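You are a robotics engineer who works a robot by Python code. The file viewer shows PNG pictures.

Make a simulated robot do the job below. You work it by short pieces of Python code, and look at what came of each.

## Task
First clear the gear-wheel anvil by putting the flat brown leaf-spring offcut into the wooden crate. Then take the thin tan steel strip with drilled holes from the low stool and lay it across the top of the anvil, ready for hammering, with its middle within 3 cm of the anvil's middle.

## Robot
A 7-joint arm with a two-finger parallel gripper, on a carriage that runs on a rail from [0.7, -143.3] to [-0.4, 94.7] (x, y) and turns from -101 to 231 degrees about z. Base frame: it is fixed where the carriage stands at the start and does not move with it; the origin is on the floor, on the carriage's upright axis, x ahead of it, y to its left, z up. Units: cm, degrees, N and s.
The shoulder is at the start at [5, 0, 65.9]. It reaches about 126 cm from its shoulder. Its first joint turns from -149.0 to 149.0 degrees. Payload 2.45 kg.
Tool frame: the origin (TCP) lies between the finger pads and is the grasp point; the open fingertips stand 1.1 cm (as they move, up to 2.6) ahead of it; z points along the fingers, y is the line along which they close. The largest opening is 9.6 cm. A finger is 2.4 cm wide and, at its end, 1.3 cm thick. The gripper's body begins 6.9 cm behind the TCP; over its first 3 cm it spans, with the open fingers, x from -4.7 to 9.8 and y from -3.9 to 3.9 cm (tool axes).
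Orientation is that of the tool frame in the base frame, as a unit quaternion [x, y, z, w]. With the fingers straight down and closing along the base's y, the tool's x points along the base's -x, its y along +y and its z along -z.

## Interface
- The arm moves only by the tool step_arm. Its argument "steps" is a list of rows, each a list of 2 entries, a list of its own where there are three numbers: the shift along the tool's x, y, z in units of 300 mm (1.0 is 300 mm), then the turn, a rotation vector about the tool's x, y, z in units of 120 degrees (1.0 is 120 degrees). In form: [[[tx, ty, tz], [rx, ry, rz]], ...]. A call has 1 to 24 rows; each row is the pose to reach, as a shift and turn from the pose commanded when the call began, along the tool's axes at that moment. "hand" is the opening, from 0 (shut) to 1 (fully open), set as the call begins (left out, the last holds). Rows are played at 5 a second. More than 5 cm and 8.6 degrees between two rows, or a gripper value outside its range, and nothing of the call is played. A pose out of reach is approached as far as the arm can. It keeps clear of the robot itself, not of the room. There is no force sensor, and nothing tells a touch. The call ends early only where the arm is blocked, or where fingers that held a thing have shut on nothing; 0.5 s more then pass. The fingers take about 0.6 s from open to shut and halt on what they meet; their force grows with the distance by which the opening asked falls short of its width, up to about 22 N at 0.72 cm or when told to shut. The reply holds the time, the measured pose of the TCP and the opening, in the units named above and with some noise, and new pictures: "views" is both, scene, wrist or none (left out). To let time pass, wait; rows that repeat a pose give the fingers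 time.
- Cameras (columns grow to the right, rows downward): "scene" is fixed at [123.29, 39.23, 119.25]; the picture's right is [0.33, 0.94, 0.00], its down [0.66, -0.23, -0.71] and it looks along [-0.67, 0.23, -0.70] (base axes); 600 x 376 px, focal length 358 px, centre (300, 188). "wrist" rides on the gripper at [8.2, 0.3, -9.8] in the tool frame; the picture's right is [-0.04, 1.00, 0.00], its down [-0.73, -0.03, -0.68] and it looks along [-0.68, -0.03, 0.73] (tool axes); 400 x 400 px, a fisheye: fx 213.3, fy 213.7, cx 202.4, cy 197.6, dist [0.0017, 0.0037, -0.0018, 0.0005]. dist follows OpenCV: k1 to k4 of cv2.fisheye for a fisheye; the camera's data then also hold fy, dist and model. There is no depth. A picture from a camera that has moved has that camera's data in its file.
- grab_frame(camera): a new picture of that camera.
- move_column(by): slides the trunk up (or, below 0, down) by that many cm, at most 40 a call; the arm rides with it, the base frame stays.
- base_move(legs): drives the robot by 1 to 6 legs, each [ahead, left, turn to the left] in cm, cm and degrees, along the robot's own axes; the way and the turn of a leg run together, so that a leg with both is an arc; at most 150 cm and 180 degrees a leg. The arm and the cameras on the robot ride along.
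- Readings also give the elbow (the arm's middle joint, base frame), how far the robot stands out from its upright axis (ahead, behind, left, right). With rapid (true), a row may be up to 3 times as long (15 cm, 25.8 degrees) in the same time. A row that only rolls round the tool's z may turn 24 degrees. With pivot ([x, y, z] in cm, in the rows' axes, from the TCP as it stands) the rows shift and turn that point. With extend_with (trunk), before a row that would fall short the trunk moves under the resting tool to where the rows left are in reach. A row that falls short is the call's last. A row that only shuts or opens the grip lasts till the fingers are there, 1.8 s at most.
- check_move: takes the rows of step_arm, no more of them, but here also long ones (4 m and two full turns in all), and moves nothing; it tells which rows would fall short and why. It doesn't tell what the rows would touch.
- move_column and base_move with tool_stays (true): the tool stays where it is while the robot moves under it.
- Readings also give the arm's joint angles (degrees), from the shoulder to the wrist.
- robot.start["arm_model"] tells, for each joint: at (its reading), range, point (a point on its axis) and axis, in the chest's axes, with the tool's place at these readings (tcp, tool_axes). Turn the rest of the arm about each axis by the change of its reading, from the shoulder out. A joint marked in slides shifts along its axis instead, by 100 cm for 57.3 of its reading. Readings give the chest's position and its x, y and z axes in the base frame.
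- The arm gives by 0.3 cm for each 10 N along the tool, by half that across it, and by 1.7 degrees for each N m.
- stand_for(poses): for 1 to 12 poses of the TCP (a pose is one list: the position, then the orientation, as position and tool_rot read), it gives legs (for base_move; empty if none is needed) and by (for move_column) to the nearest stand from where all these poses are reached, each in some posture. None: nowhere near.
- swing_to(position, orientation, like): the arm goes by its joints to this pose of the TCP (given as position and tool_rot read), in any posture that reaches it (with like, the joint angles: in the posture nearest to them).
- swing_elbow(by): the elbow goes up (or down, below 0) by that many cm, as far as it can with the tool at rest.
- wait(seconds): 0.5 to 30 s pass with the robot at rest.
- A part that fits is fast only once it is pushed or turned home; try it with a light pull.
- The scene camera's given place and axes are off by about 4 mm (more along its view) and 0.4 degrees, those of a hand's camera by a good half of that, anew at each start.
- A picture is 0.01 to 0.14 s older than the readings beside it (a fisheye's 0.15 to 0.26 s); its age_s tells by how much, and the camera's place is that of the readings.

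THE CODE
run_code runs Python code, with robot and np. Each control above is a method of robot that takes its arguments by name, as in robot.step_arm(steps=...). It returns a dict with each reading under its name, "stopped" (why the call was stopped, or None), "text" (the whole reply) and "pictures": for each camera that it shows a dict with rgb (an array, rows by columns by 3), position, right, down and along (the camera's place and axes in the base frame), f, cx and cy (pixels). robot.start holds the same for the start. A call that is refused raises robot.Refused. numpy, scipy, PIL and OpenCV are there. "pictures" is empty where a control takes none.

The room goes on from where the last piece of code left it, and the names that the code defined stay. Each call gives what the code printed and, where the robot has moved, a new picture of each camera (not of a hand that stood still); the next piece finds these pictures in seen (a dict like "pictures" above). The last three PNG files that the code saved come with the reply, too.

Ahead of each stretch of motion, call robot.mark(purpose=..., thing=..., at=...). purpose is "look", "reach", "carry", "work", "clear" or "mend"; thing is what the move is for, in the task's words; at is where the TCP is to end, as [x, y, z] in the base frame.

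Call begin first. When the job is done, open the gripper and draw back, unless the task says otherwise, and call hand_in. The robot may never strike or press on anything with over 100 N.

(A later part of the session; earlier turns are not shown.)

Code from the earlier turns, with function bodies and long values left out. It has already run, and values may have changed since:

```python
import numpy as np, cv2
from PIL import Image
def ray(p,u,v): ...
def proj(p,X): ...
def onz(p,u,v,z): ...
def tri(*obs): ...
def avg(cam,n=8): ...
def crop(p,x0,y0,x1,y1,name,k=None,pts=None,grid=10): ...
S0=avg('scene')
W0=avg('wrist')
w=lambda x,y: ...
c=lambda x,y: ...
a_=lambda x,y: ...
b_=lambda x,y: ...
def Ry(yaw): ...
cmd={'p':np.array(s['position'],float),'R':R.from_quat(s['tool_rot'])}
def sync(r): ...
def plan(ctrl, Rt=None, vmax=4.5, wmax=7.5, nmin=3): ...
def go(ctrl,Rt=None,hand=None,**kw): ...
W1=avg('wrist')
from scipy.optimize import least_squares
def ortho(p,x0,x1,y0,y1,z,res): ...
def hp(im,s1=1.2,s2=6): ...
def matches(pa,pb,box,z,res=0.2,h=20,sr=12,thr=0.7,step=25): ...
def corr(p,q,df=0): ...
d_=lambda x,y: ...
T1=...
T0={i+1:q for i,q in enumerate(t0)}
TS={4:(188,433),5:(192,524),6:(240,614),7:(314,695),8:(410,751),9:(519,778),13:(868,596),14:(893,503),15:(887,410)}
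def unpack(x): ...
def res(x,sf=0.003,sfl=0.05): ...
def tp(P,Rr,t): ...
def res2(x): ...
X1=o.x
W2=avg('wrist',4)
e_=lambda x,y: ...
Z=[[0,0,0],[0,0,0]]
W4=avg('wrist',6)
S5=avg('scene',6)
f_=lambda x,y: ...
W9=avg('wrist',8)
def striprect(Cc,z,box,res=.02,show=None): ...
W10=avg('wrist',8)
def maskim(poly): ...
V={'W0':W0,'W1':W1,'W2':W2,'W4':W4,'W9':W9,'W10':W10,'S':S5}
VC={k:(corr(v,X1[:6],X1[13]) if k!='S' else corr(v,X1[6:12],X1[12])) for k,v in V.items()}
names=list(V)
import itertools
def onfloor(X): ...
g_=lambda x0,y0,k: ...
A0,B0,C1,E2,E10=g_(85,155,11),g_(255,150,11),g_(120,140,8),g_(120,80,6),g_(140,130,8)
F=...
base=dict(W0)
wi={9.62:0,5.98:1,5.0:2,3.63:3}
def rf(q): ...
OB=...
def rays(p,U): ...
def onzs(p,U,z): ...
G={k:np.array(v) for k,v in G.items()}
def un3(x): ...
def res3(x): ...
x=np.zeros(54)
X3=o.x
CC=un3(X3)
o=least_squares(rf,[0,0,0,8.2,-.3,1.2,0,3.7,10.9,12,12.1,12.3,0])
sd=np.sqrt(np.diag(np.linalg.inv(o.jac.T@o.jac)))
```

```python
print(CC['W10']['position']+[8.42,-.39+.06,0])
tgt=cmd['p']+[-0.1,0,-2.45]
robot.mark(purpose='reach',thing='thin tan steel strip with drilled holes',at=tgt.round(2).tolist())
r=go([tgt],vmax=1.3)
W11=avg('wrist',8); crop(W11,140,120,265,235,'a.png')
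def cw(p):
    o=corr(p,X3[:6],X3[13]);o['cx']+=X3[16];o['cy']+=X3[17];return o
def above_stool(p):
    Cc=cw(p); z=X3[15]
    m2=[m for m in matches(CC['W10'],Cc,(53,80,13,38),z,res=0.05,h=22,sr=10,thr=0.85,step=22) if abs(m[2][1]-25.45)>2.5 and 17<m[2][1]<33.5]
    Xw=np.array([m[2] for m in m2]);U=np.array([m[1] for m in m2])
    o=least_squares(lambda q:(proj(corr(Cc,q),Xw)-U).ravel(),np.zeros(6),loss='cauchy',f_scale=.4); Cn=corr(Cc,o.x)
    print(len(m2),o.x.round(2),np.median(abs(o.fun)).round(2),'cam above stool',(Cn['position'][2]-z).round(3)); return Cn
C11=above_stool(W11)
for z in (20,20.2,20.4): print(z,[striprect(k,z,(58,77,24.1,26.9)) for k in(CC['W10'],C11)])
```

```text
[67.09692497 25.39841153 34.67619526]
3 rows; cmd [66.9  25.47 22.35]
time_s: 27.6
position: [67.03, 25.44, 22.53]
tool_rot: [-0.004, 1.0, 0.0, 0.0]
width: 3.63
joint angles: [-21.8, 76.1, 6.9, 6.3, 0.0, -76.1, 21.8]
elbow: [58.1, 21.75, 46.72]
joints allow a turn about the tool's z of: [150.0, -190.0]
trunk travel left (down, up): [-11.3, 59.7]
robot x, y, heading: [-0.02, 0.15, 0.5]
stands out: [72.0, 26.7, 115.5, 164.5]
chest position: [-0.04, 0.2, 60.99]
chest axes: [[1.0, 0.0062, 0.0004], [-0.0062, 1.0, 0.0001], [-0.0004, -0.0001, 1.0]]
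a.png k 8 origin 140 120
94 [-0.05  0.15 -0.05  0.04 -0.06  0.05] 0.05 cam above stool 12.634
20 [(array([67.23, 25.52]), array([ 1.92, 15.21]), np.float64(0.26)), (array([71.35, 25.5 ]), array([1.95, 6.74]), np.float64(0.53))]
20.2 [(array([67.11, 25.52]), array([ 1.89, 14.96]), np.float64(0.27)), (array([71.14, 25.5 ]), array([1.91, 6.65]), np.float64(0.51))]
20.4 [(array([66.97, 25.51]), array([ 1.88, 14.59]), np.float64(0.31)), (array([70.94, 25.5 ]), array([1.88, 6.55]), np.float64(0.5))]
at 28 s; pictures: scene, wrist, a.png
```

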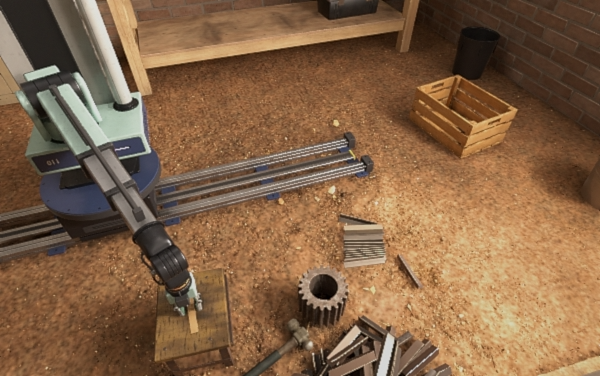

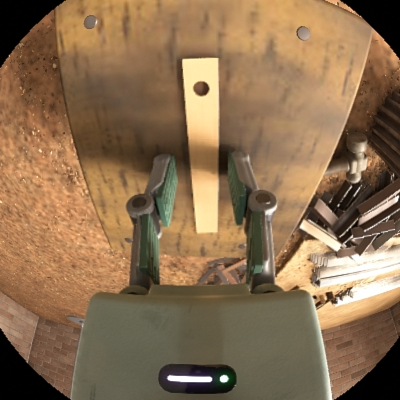

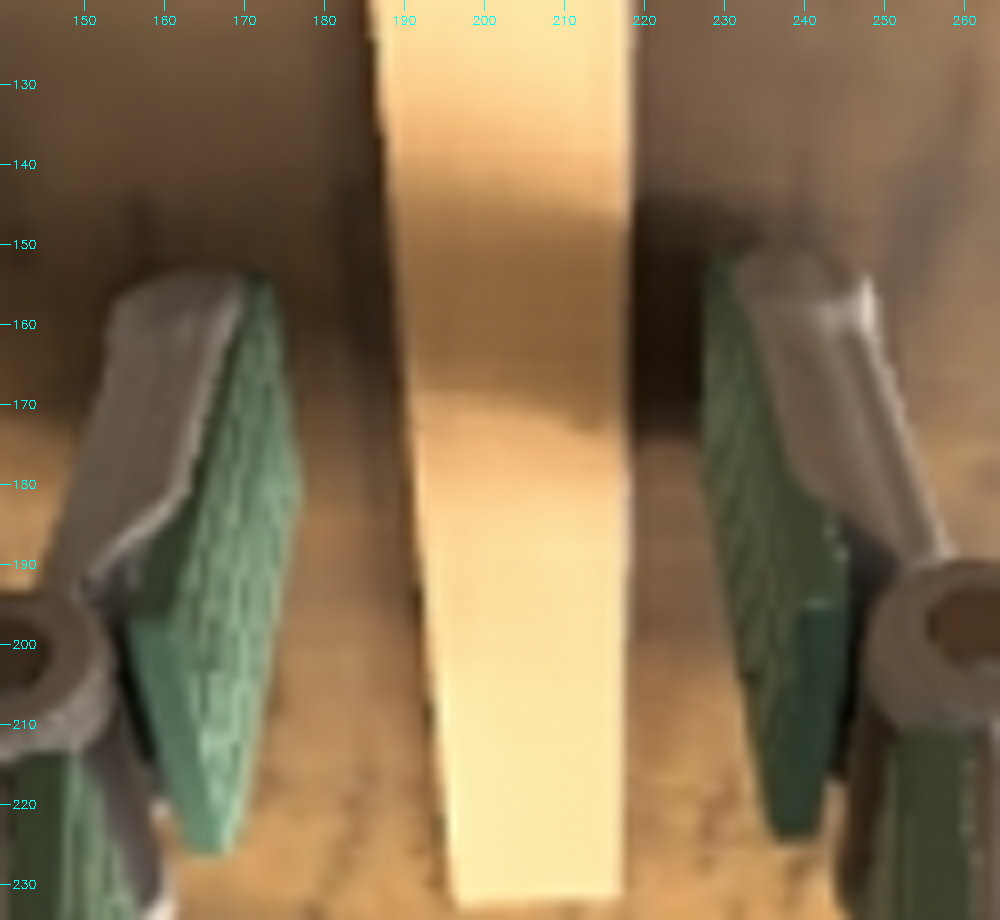

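```python
r=go([cmd['p']+[0,0,0.22]],hand=0,nmin=2)
W12=avg('wrist',8); crop(W12,140,120,265,235,'a.png'); C12=above_stool(W12)
```

```text
2 rows; cmd [66.9  25.47 22.57]
time_s: 28.6
position: [66.97, 25.5, 22.66]
tool_rot: [-0.001, 1.0, 0.0, 0.0]
width: 2.01
joint angles: [-21.8, 76.1, 6.9, 6.2, 0.0, -76.1, 22.1]
elbow: [58.04, 21.89, 46.48]
joints allow a turn about the tool's z of: [150.0, -190.0]
trunk travel left (down, up): [-11.3, 59.7]
robot x, y, heading: [-0.02, 0.15, 0.5]
stands out: [71.9, 26.7, 115.5, 164.5]
chest position: [-0.03, 0.2, 60.98]
chest axes: [[1.0, 0.0062, 0.0002], [-0.0062, 1.0, 0.0001], [-0.0002, -0.0001, 1.0]]
a.png k 8 origin 140 120
100 [-0.13 -0.11  0.08  0.1  -0.07 -0.  ] 0.05 cam above stool 12.441
at 29 s; pictures: scene, wrist, a.png
```

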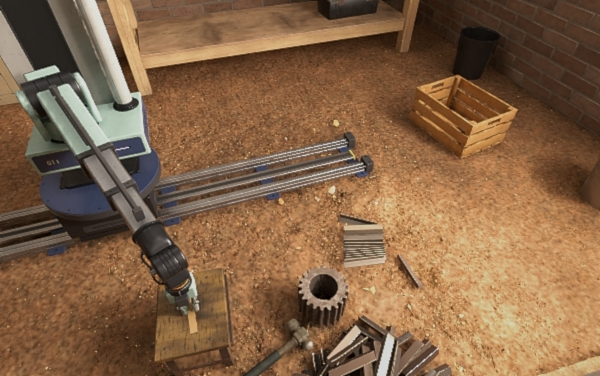

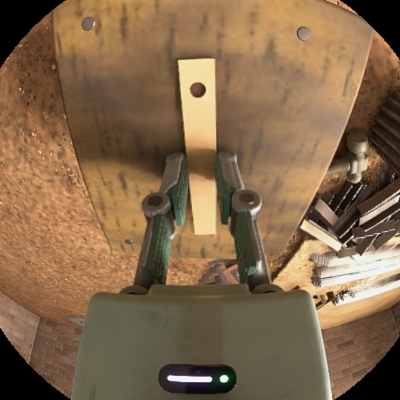

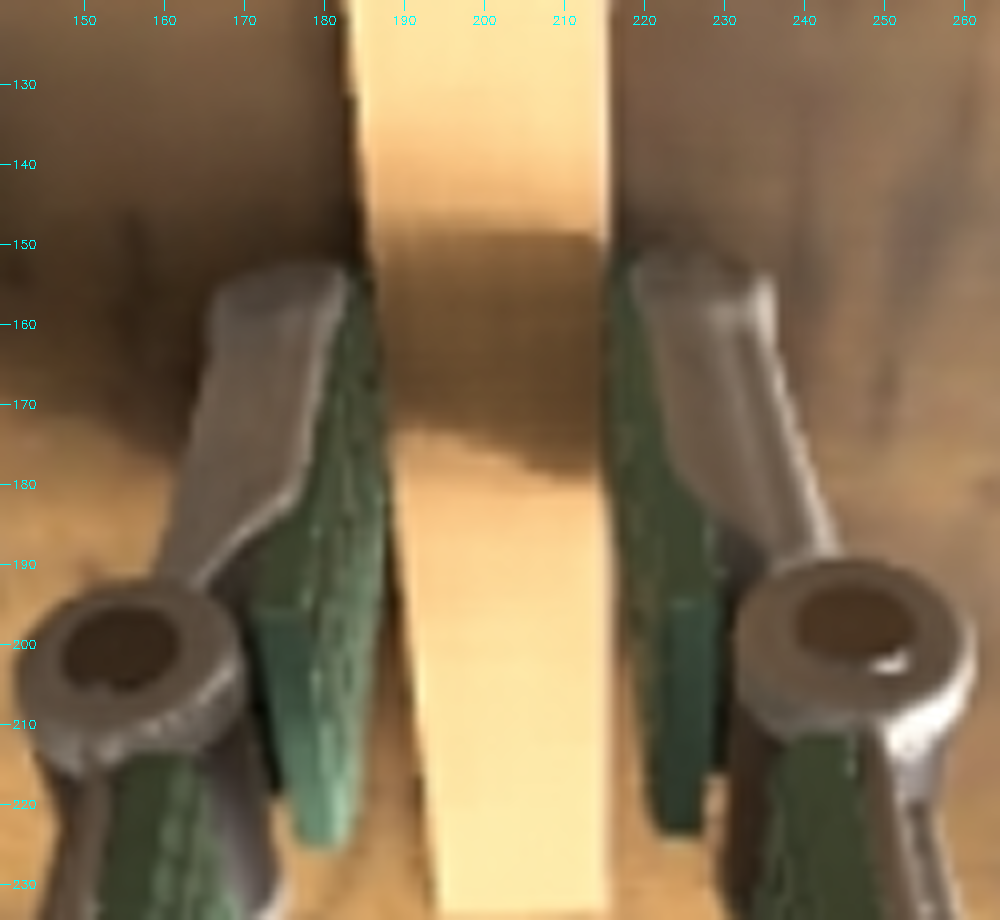

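```python
robot.mark(purpose='carry',thing='thin tan steel strip with drilled holes',at=[69.2,66.4,15.4])
p=cmd['p'].copy()
r=go([p+[0,0,3],p+[0,0.3,4.5],p+[.1,3,5.5]],vmax=2.5)
W13=avg('wrist',8); crop(W13,140,40,265,245,'a.png')
def gearfit(obs):
    def f(q):
        return np.concatenate([(proj(Cc,[q[0]+q[3]*np.cos(np.radians(180+q[4]+i*360/21)),q[1]+q[3]*np.sin(np.radians(180+q[4]+i*360/21)),q[2]])-g(*px)) for Cc,T,g in obs for i,px in T.items()])
    o=least_squares(f,[69,66,13,8,0]); return o.x.round(2),o.fun.std().round(2)
print(gearfit([(CC['W1'],T1,d_),(CC['W0'],T0,b_),(CC['S'],TS,a_)]))
print(tri((CC['W1'],*d_(478,1029)),(CC['W0'],*b_(530,947)),(CC['W2'],*e_(412,1013))),tri((CC['W1'],*d_(478,1029)),(CC['W2'],*e_(412,1013))))
print(CC['W2']['position'],CC['W1']['position'])
```

```text
4 rows; cmd [67.   28.47 28.07]
time_s: 29.9
position: [67.06, 28.53, 28.11]
tool_rot: [0.0, 1.0, 0.0, 0.0]
width: 2.01
joint angles: [-24.2, 80.8, 6.9, 6.3, -0.1, -80.8, 24.5]
elbow: [58.14, 24.46, 51.16]
joints allow a turn about the tool's z of: [140.0, -190.0]
trunk travel left (down, up): [-11.3, 59.7]
robot x, y, heading: [-0.02, 0.15, 0.5]
stands out: [72.1, 26.7, 115.5, 164.5]
chest position: [-0.02, 0.2, 60.98]
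chest axes: [[1.0, 0.0062, 0.0], [-0.0062, 1.0, 0.0], [0.0, 0.0, 1.0]]
a.png k 5 origin 140 40
(array([69.14, 66.45, 12.71,  8.27,  0.38]), np.float64(0.46))
(array([77.55, 64.77, 13.31]), [0.05, 0.02, 0.06]) (array([77.57, 64.76, 13.26]), [0.05, 0.05])
[60.92490095 66.6367876  24.28598913] [60.24830344 66.12279047 36.12512559]
at 30 s; pictures: scene, wrist, a.png
```

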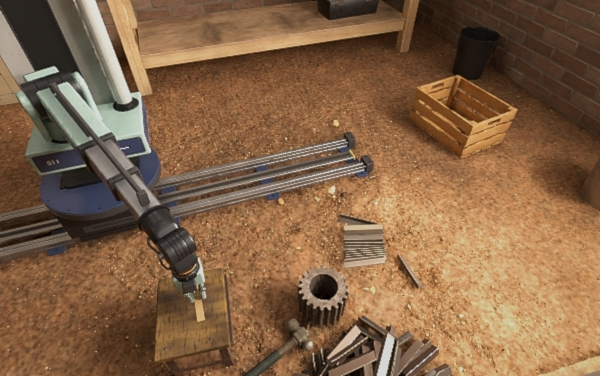

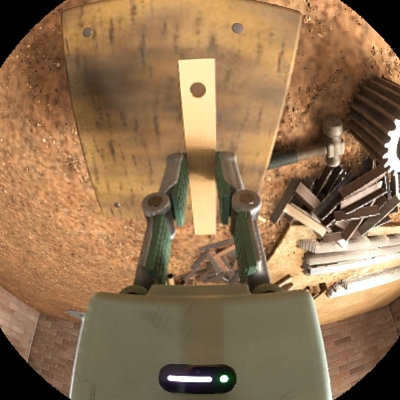

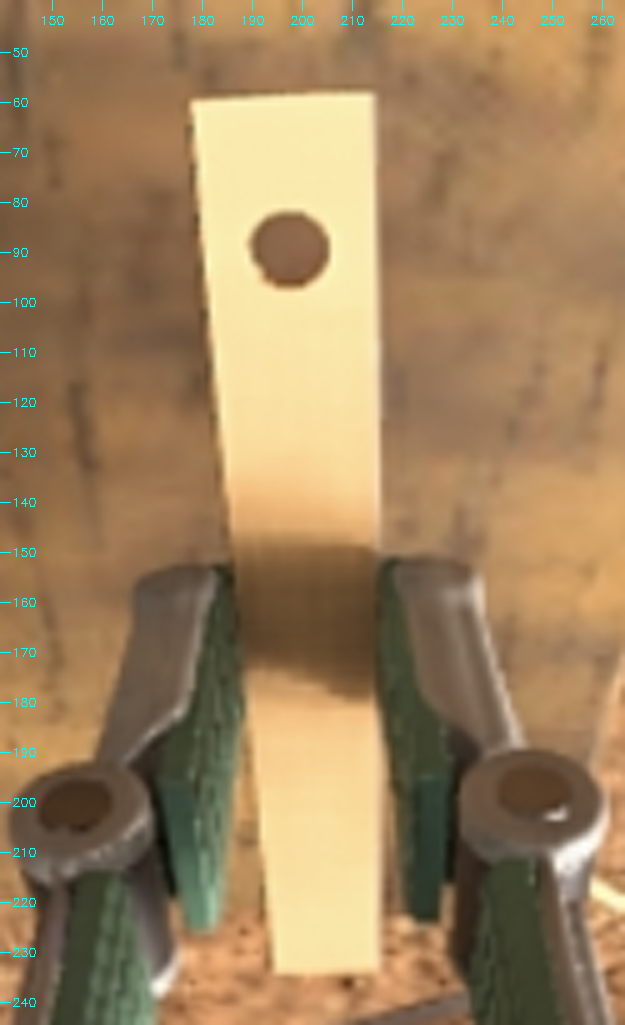

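```python
ctrl=[(67.6,45,32),(69.1,66.4,30),(69.1,66.4,24),(69.1,66.4,17.4)]
rows,pts,_=plan(ctrl,vmax=4); print(pts.round(1)); ck=robot.check_move(steps=rows)['text']; print(ck)
if 'every row' in ck:
    r=go(ctrl,vmax=4)
    W14=avg('wrist',8); crop(W14,80,25,330,260,'a.png',k=5,grid=20); print(W14['position'])
```

```text
[[67.  29.7 28.3]
 [67.1 32.1 28.8]
 [67.3 35.9 29.4]
 [67.5 39.6 29.7]
 [67.7 43.3 29.9]
 [67.9 47.1 29.9]
 [68.1 50.8 29.6]
 [68.3 54.6 29.1]
 [68.6 58.2 28.2]
 [68.8 61.7 26.8]
 [69.  64.6 24.5]
 [69.1 66.2 21.1]
 [69.1 66.4 18.7]
 [69.1 66.4 17.4]]
every row is in reach
14 rows; cmd [69.1 66.4 17.4]
time_s: 33.1
position: [69.19, 66.44, 17.26]
tool_rot: [0.0, 1.0, 0.0, 0.0]
width: 2.01
joint angles: [-45.5, 76.7, 14.2, 13.7, 0.0, -76.7, 45.8]
elbow: [62.56, 59.67, 41.32]
joints allow a turn about the tool's z of: [120.0, -210.0]
trunk travel left (down, up): [-11.3, 59.7]
robot x, y, heading: [-0.02, 0.15, 0.5]
stands out: [74.9, 26.7, 115.5, 164.5]
chest position: [-0.02, 0.21, 60.98]
chest axes: [[1.0, 0.0062, -0.0001], [-0.0062, 1.0, -0.0001], [0.0001, 0.0001, 1.0]]
a.png k 5 origin 80 25
[60.89 66.79 27.07]
at 33 s; pictures: scene, wrist, a.png
```

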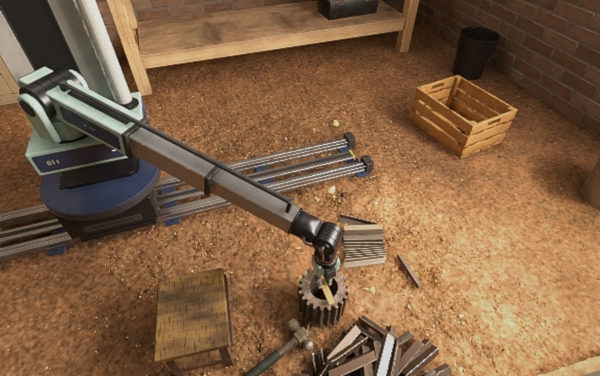

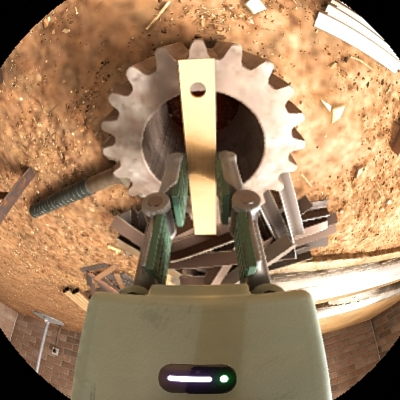

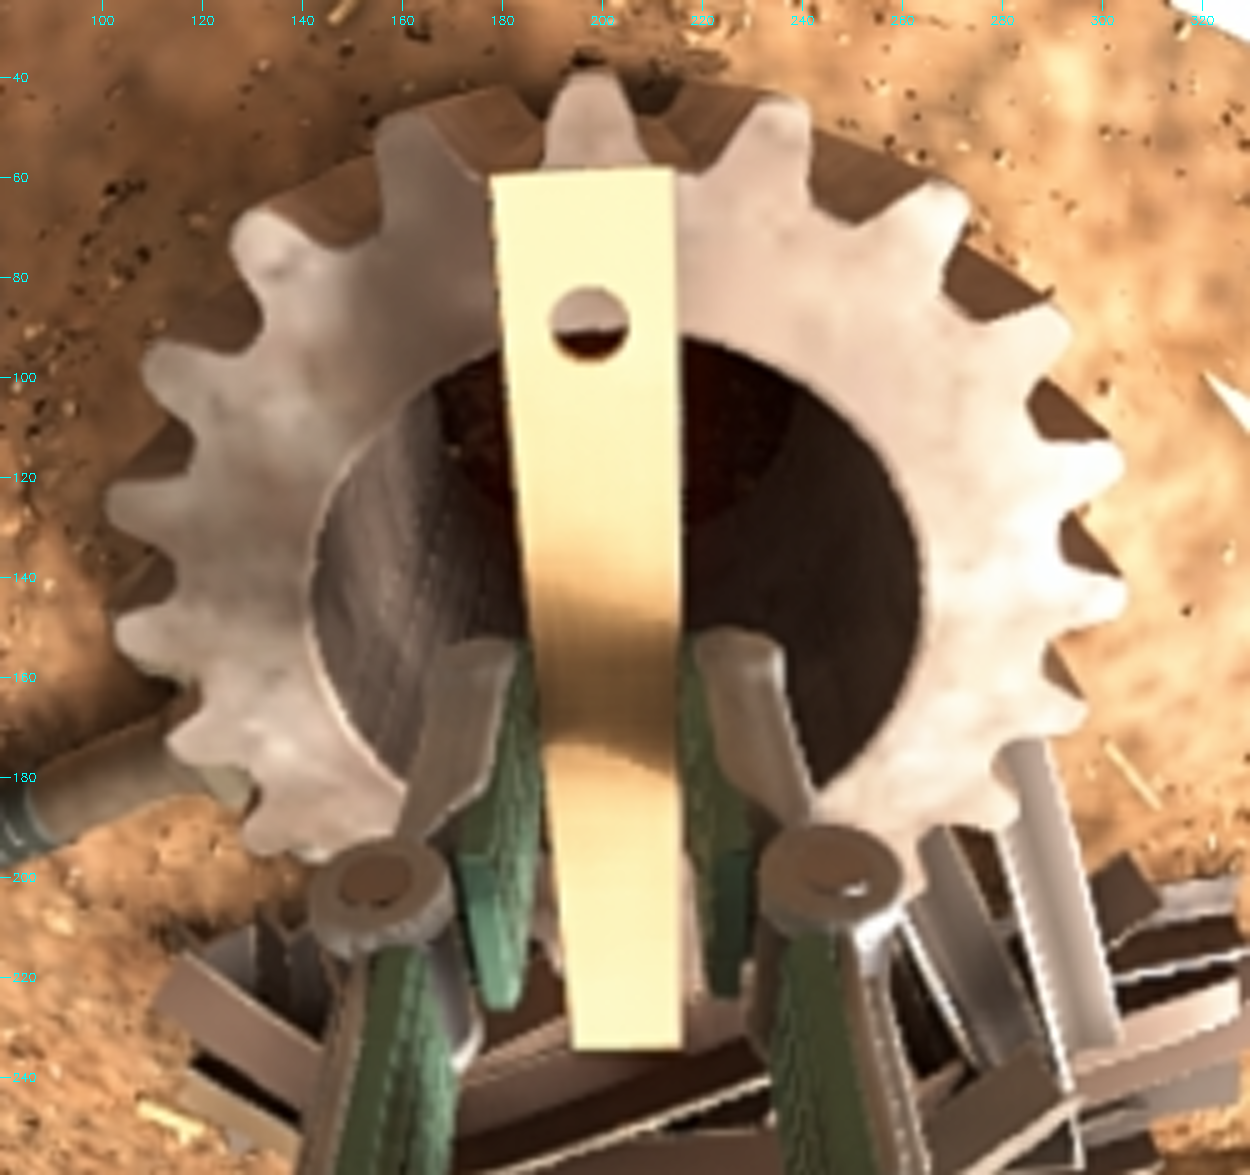

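```python
C14=cw(W14); h_=g_(80,25,5)
T14={0:(588,70),1:(397,113),2:(244,220),3:(146,360),4:(106,503),5:(117,636),6:(172,747),14:(1008,820),15:(1083,719),16:(1126,596),17:(1121,458),18:(1063,321),19:(951,190),20:(788,99)}
def f(q):
    return np.concatenate([(proj(C14,[q[0]+8.27*np.cos(np.radians(180+q[3]+i*360/21)),q[1]+8.27*np.sin(np.radians(180+q[3]+i*360/21)),q[2]])-h_(*px)) for i,px in T14.items()])
o=least_squares(f,[69,66,13,0]); g14=o.x; print(g14.round(2),o.fun.std(),'cam above anvil',C14['position'][2]-g14[2])
cs=np.array([onz(C14,*h_(*q),C14['position'][2]-12.05) for q in [(490,176),(673,168),(573,1048),(682,1047)]]); print(cs.round(2),cs.mean(0).round(2))
```

```text
[69.23 66.45 12.74  0.27] 0.5525703427231594 cam above anvil 14.4103047348259
[[61.99 65.36 15.1 ]
 [62.   67.3  15.1 ]
 [76.6  65.35 15.1 ]
 [76.65 67.38 15.1 ]] [69.31 66.35 15.1 ]
at 33 s; pictures: none, as the robot has not moved
```

```python
tgt=cmd['p']+[-0.08,0.08,-2.05]
robot.mark(purpose='carry',thing='thin tan steel strip with drilled holes',at=tgt.round(2).tolist())
r=go([tgt],vmax=1.1)
W15=avg('wrist',4); crop(W15,80,25,330,260,'a.png',k=4,grid=20)
robot.mark(purpose='clear',thing='thin tan steel strip with drilled holes',at=[60,52,36])
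r=robot.step_arm(steps=[Z],hand=0.45); print(r['text'])
W16=avg('wrist',4); crop(W16,80,25,330,260,'b.png',k=4,grid=20)
```

```text
3 rows; cmd [69.02 66.48 15.35]
time_s: 34.0
position: [69.17, 66.45, 15.65]
tool_rot: [0.0, 1.0, 0.0, 0.0]
width: 2.01
joint angles: [-45.6, 75.7, 14.4, 13.8, 0.0, -75.7, 45.9]
elbow: [62.1, 59.54, 39.61]
joints allow a turn about the tool's z of: [120.0, -210.0]
trunk travel left (down, up): [-11.3, 59.7]
robot x, y, heading: [-0.02, 0.15, 0.5]
stands out: [74.8, 26.7, 115.5, 164.5]
chest position: [-0.04, 0.19, 60.98]
chest axes: [[1.0, 0.0062, 0.0003], [-0.0062, 1.0, 0.0003], [-0.0003, -0.0003, 1.0]]
a.png k 4 origin 80 25
time_s: 34.7
position: [69.16, 66.49, 15.26]
tool_rot: [0.0, 1.0, 0.0, 0.0]
width: 4.32
joint angles: [-45.6, 75.5, 14.4, 13.8, 0.0, -75.5, 45.9]
elbow: [62.54, 59.58, 39.36]
joints allow a turn about the tool's z of: [120.0, -210.0]
trunk travel left (down, up): [-11.3, 59.7]
robot x, y, heading: [-0.02, 0.16, 0.5]
stands out: [74.8, 26.7, 115.5, 164.5]
chest position: [-0.02, 0.21, 60.97]
chest axes: [[1.0, 0.0062, 0.0], [-0.0062, 1.0, 0.0], [0.0, 0.0, 1.0]]
b.png k 4 origin 80 25
at 35 s; pictures: scene, wrist, a.png, b.png
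```

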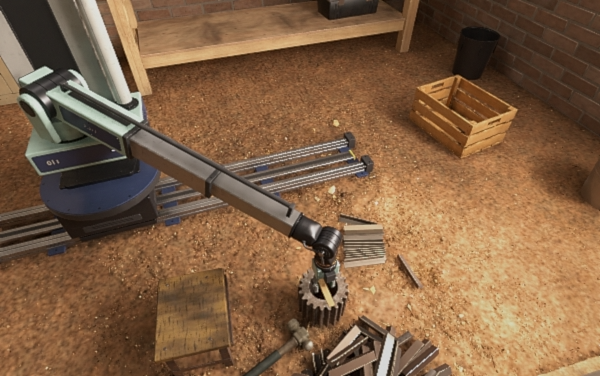

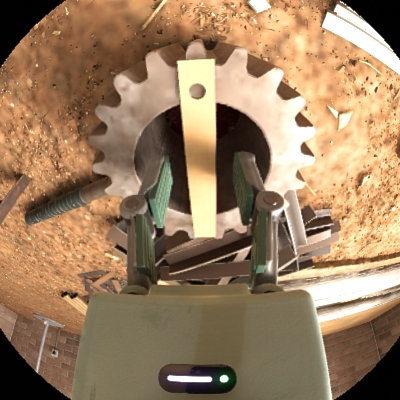

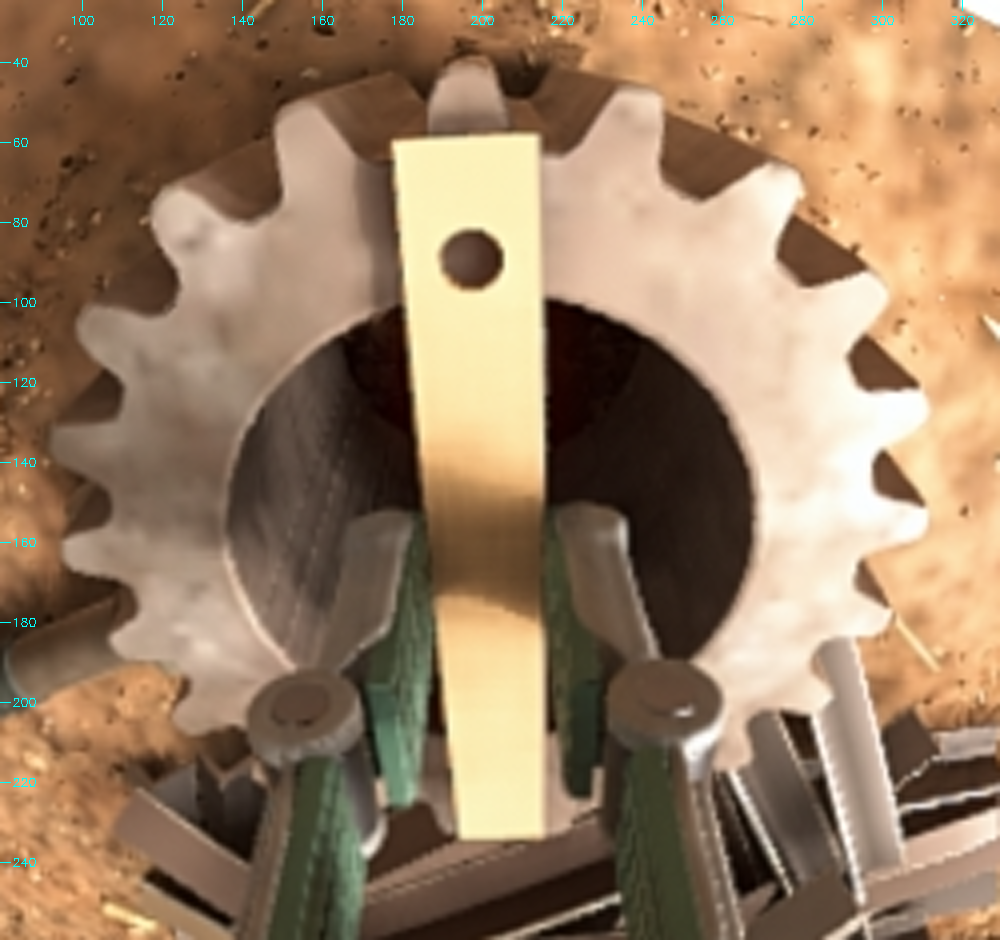

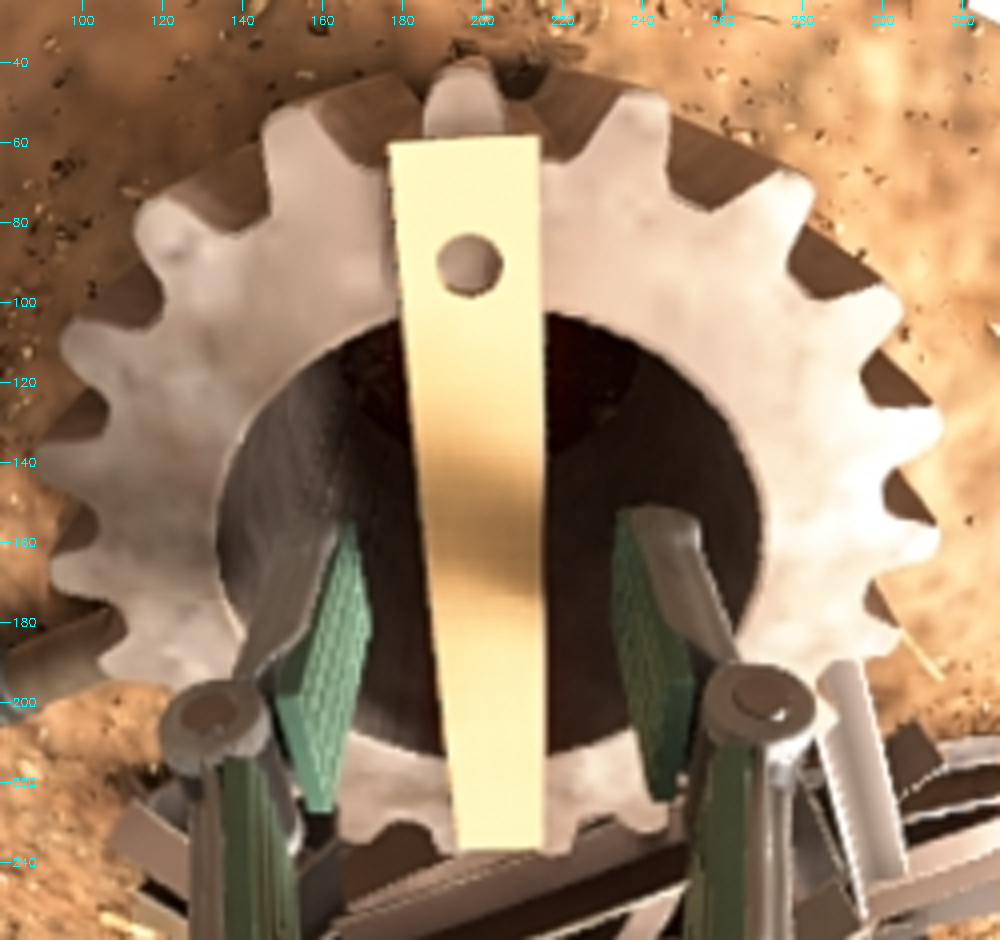

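```python
p=cmd['p'].copy(); end=p+[-4,-2,21]
robot.mark(purpose='clear',thing='thin tan steel strip with drilled holes',at=end.round(1).tolist())
r=go([p+[0,0,10],p+[0,0,15],end],hand=1.0,vmax=4.5)
W17=avg('wrist',8);S17=avg('scene',8)
crop(W17,150,55,290,185,'a.png')
Image.fromarray(np.vstack([S0['rgb'],S17['rgb'],np.clip(abs(S17['rgb'].astype(int)-S0['rgb'])*3,0,255).astype(np.uint8)])).resize((900,1692),Image.LANCZOS).save('b.png')
C17=cw(W17); Image.fromarray(ortho(C17,59,79,56.5,76.5,12.75,.025)).save('c.png')
```

```text
7 rows; cmd [65.02 64.48 36.35]
time_s: 36.6
position: [65.14, 64.51, 36.35]
tool_rot: [0.0, 1.0, 0.001, 0.001]
width: 9.6
joint angles: [-46.6, 88.2, 12.3, 11.8, 0.0, -88.1, 46.9]
elbow: [58.19, 57.16, 58.55]
joints allow a turn about the tool's z of: [120.0, -220.0]
trunk travel left (down, up): [-11.3, 59.7]
robot x, y, heading: [-0.02, 0.15, 0.5]
stands out: [70.8, 26.7, 115.5, 164.5]
chest position: [-0.02, 0.2, 60.98]
chest axes: [[1.0, 0.0062, 0.0], [-0.0062, 1.0, 0.0], [0.0, 0.0, 1.0]]
a.png k 7 origin 150 55
at 37 s; pictures: scene, wrist, a.png, b.png, c.png
```

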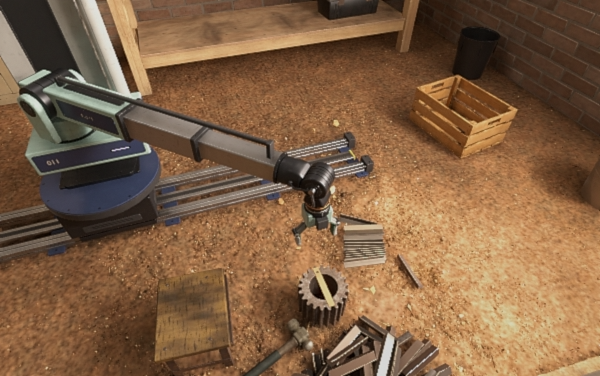

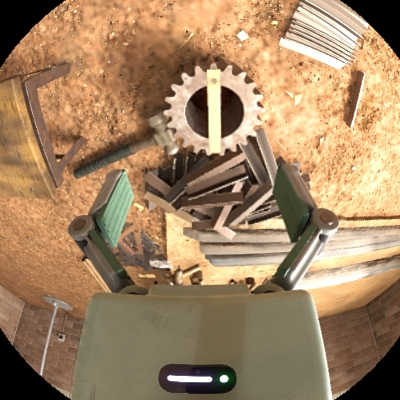

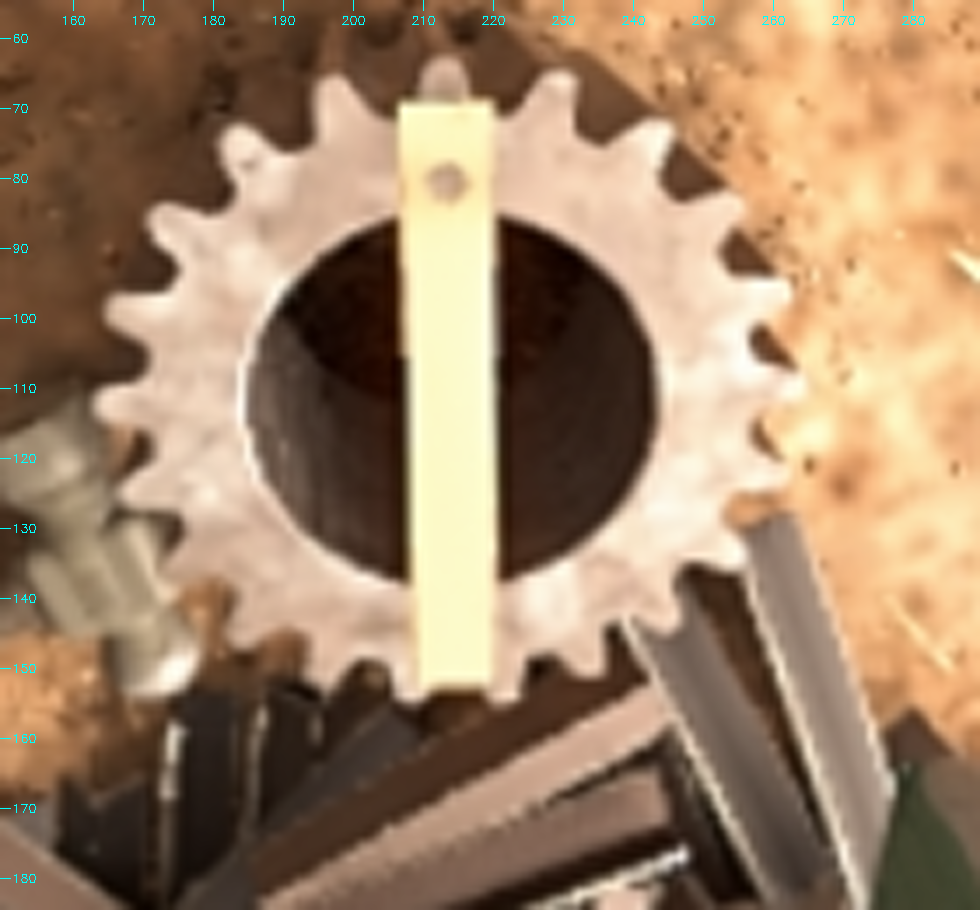

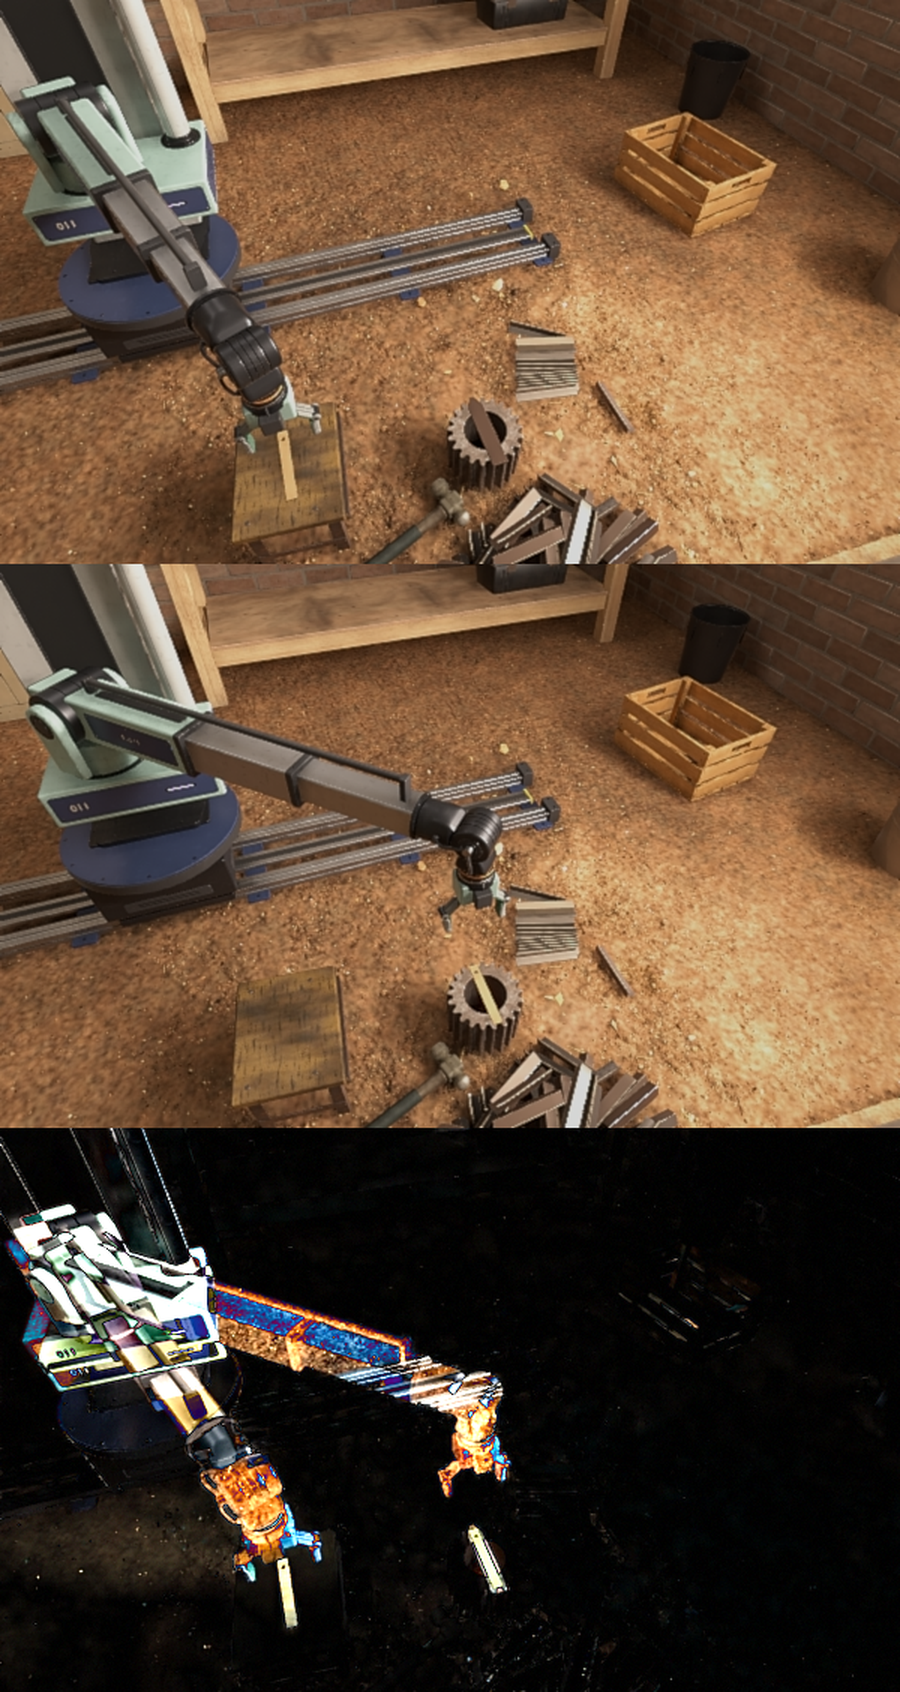

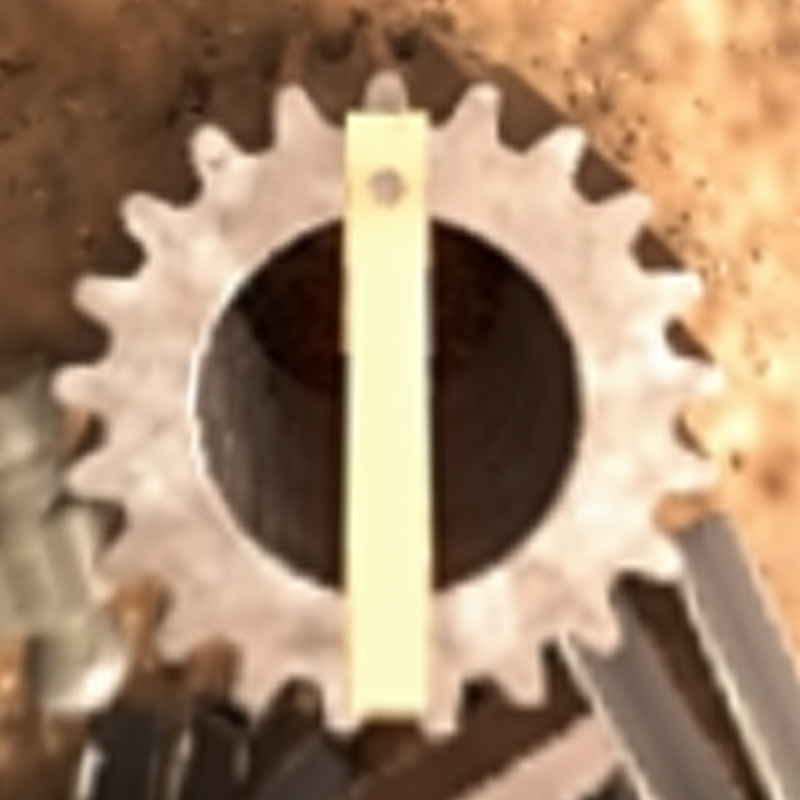

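Request:
hand_in()

```text
Handed in.
```

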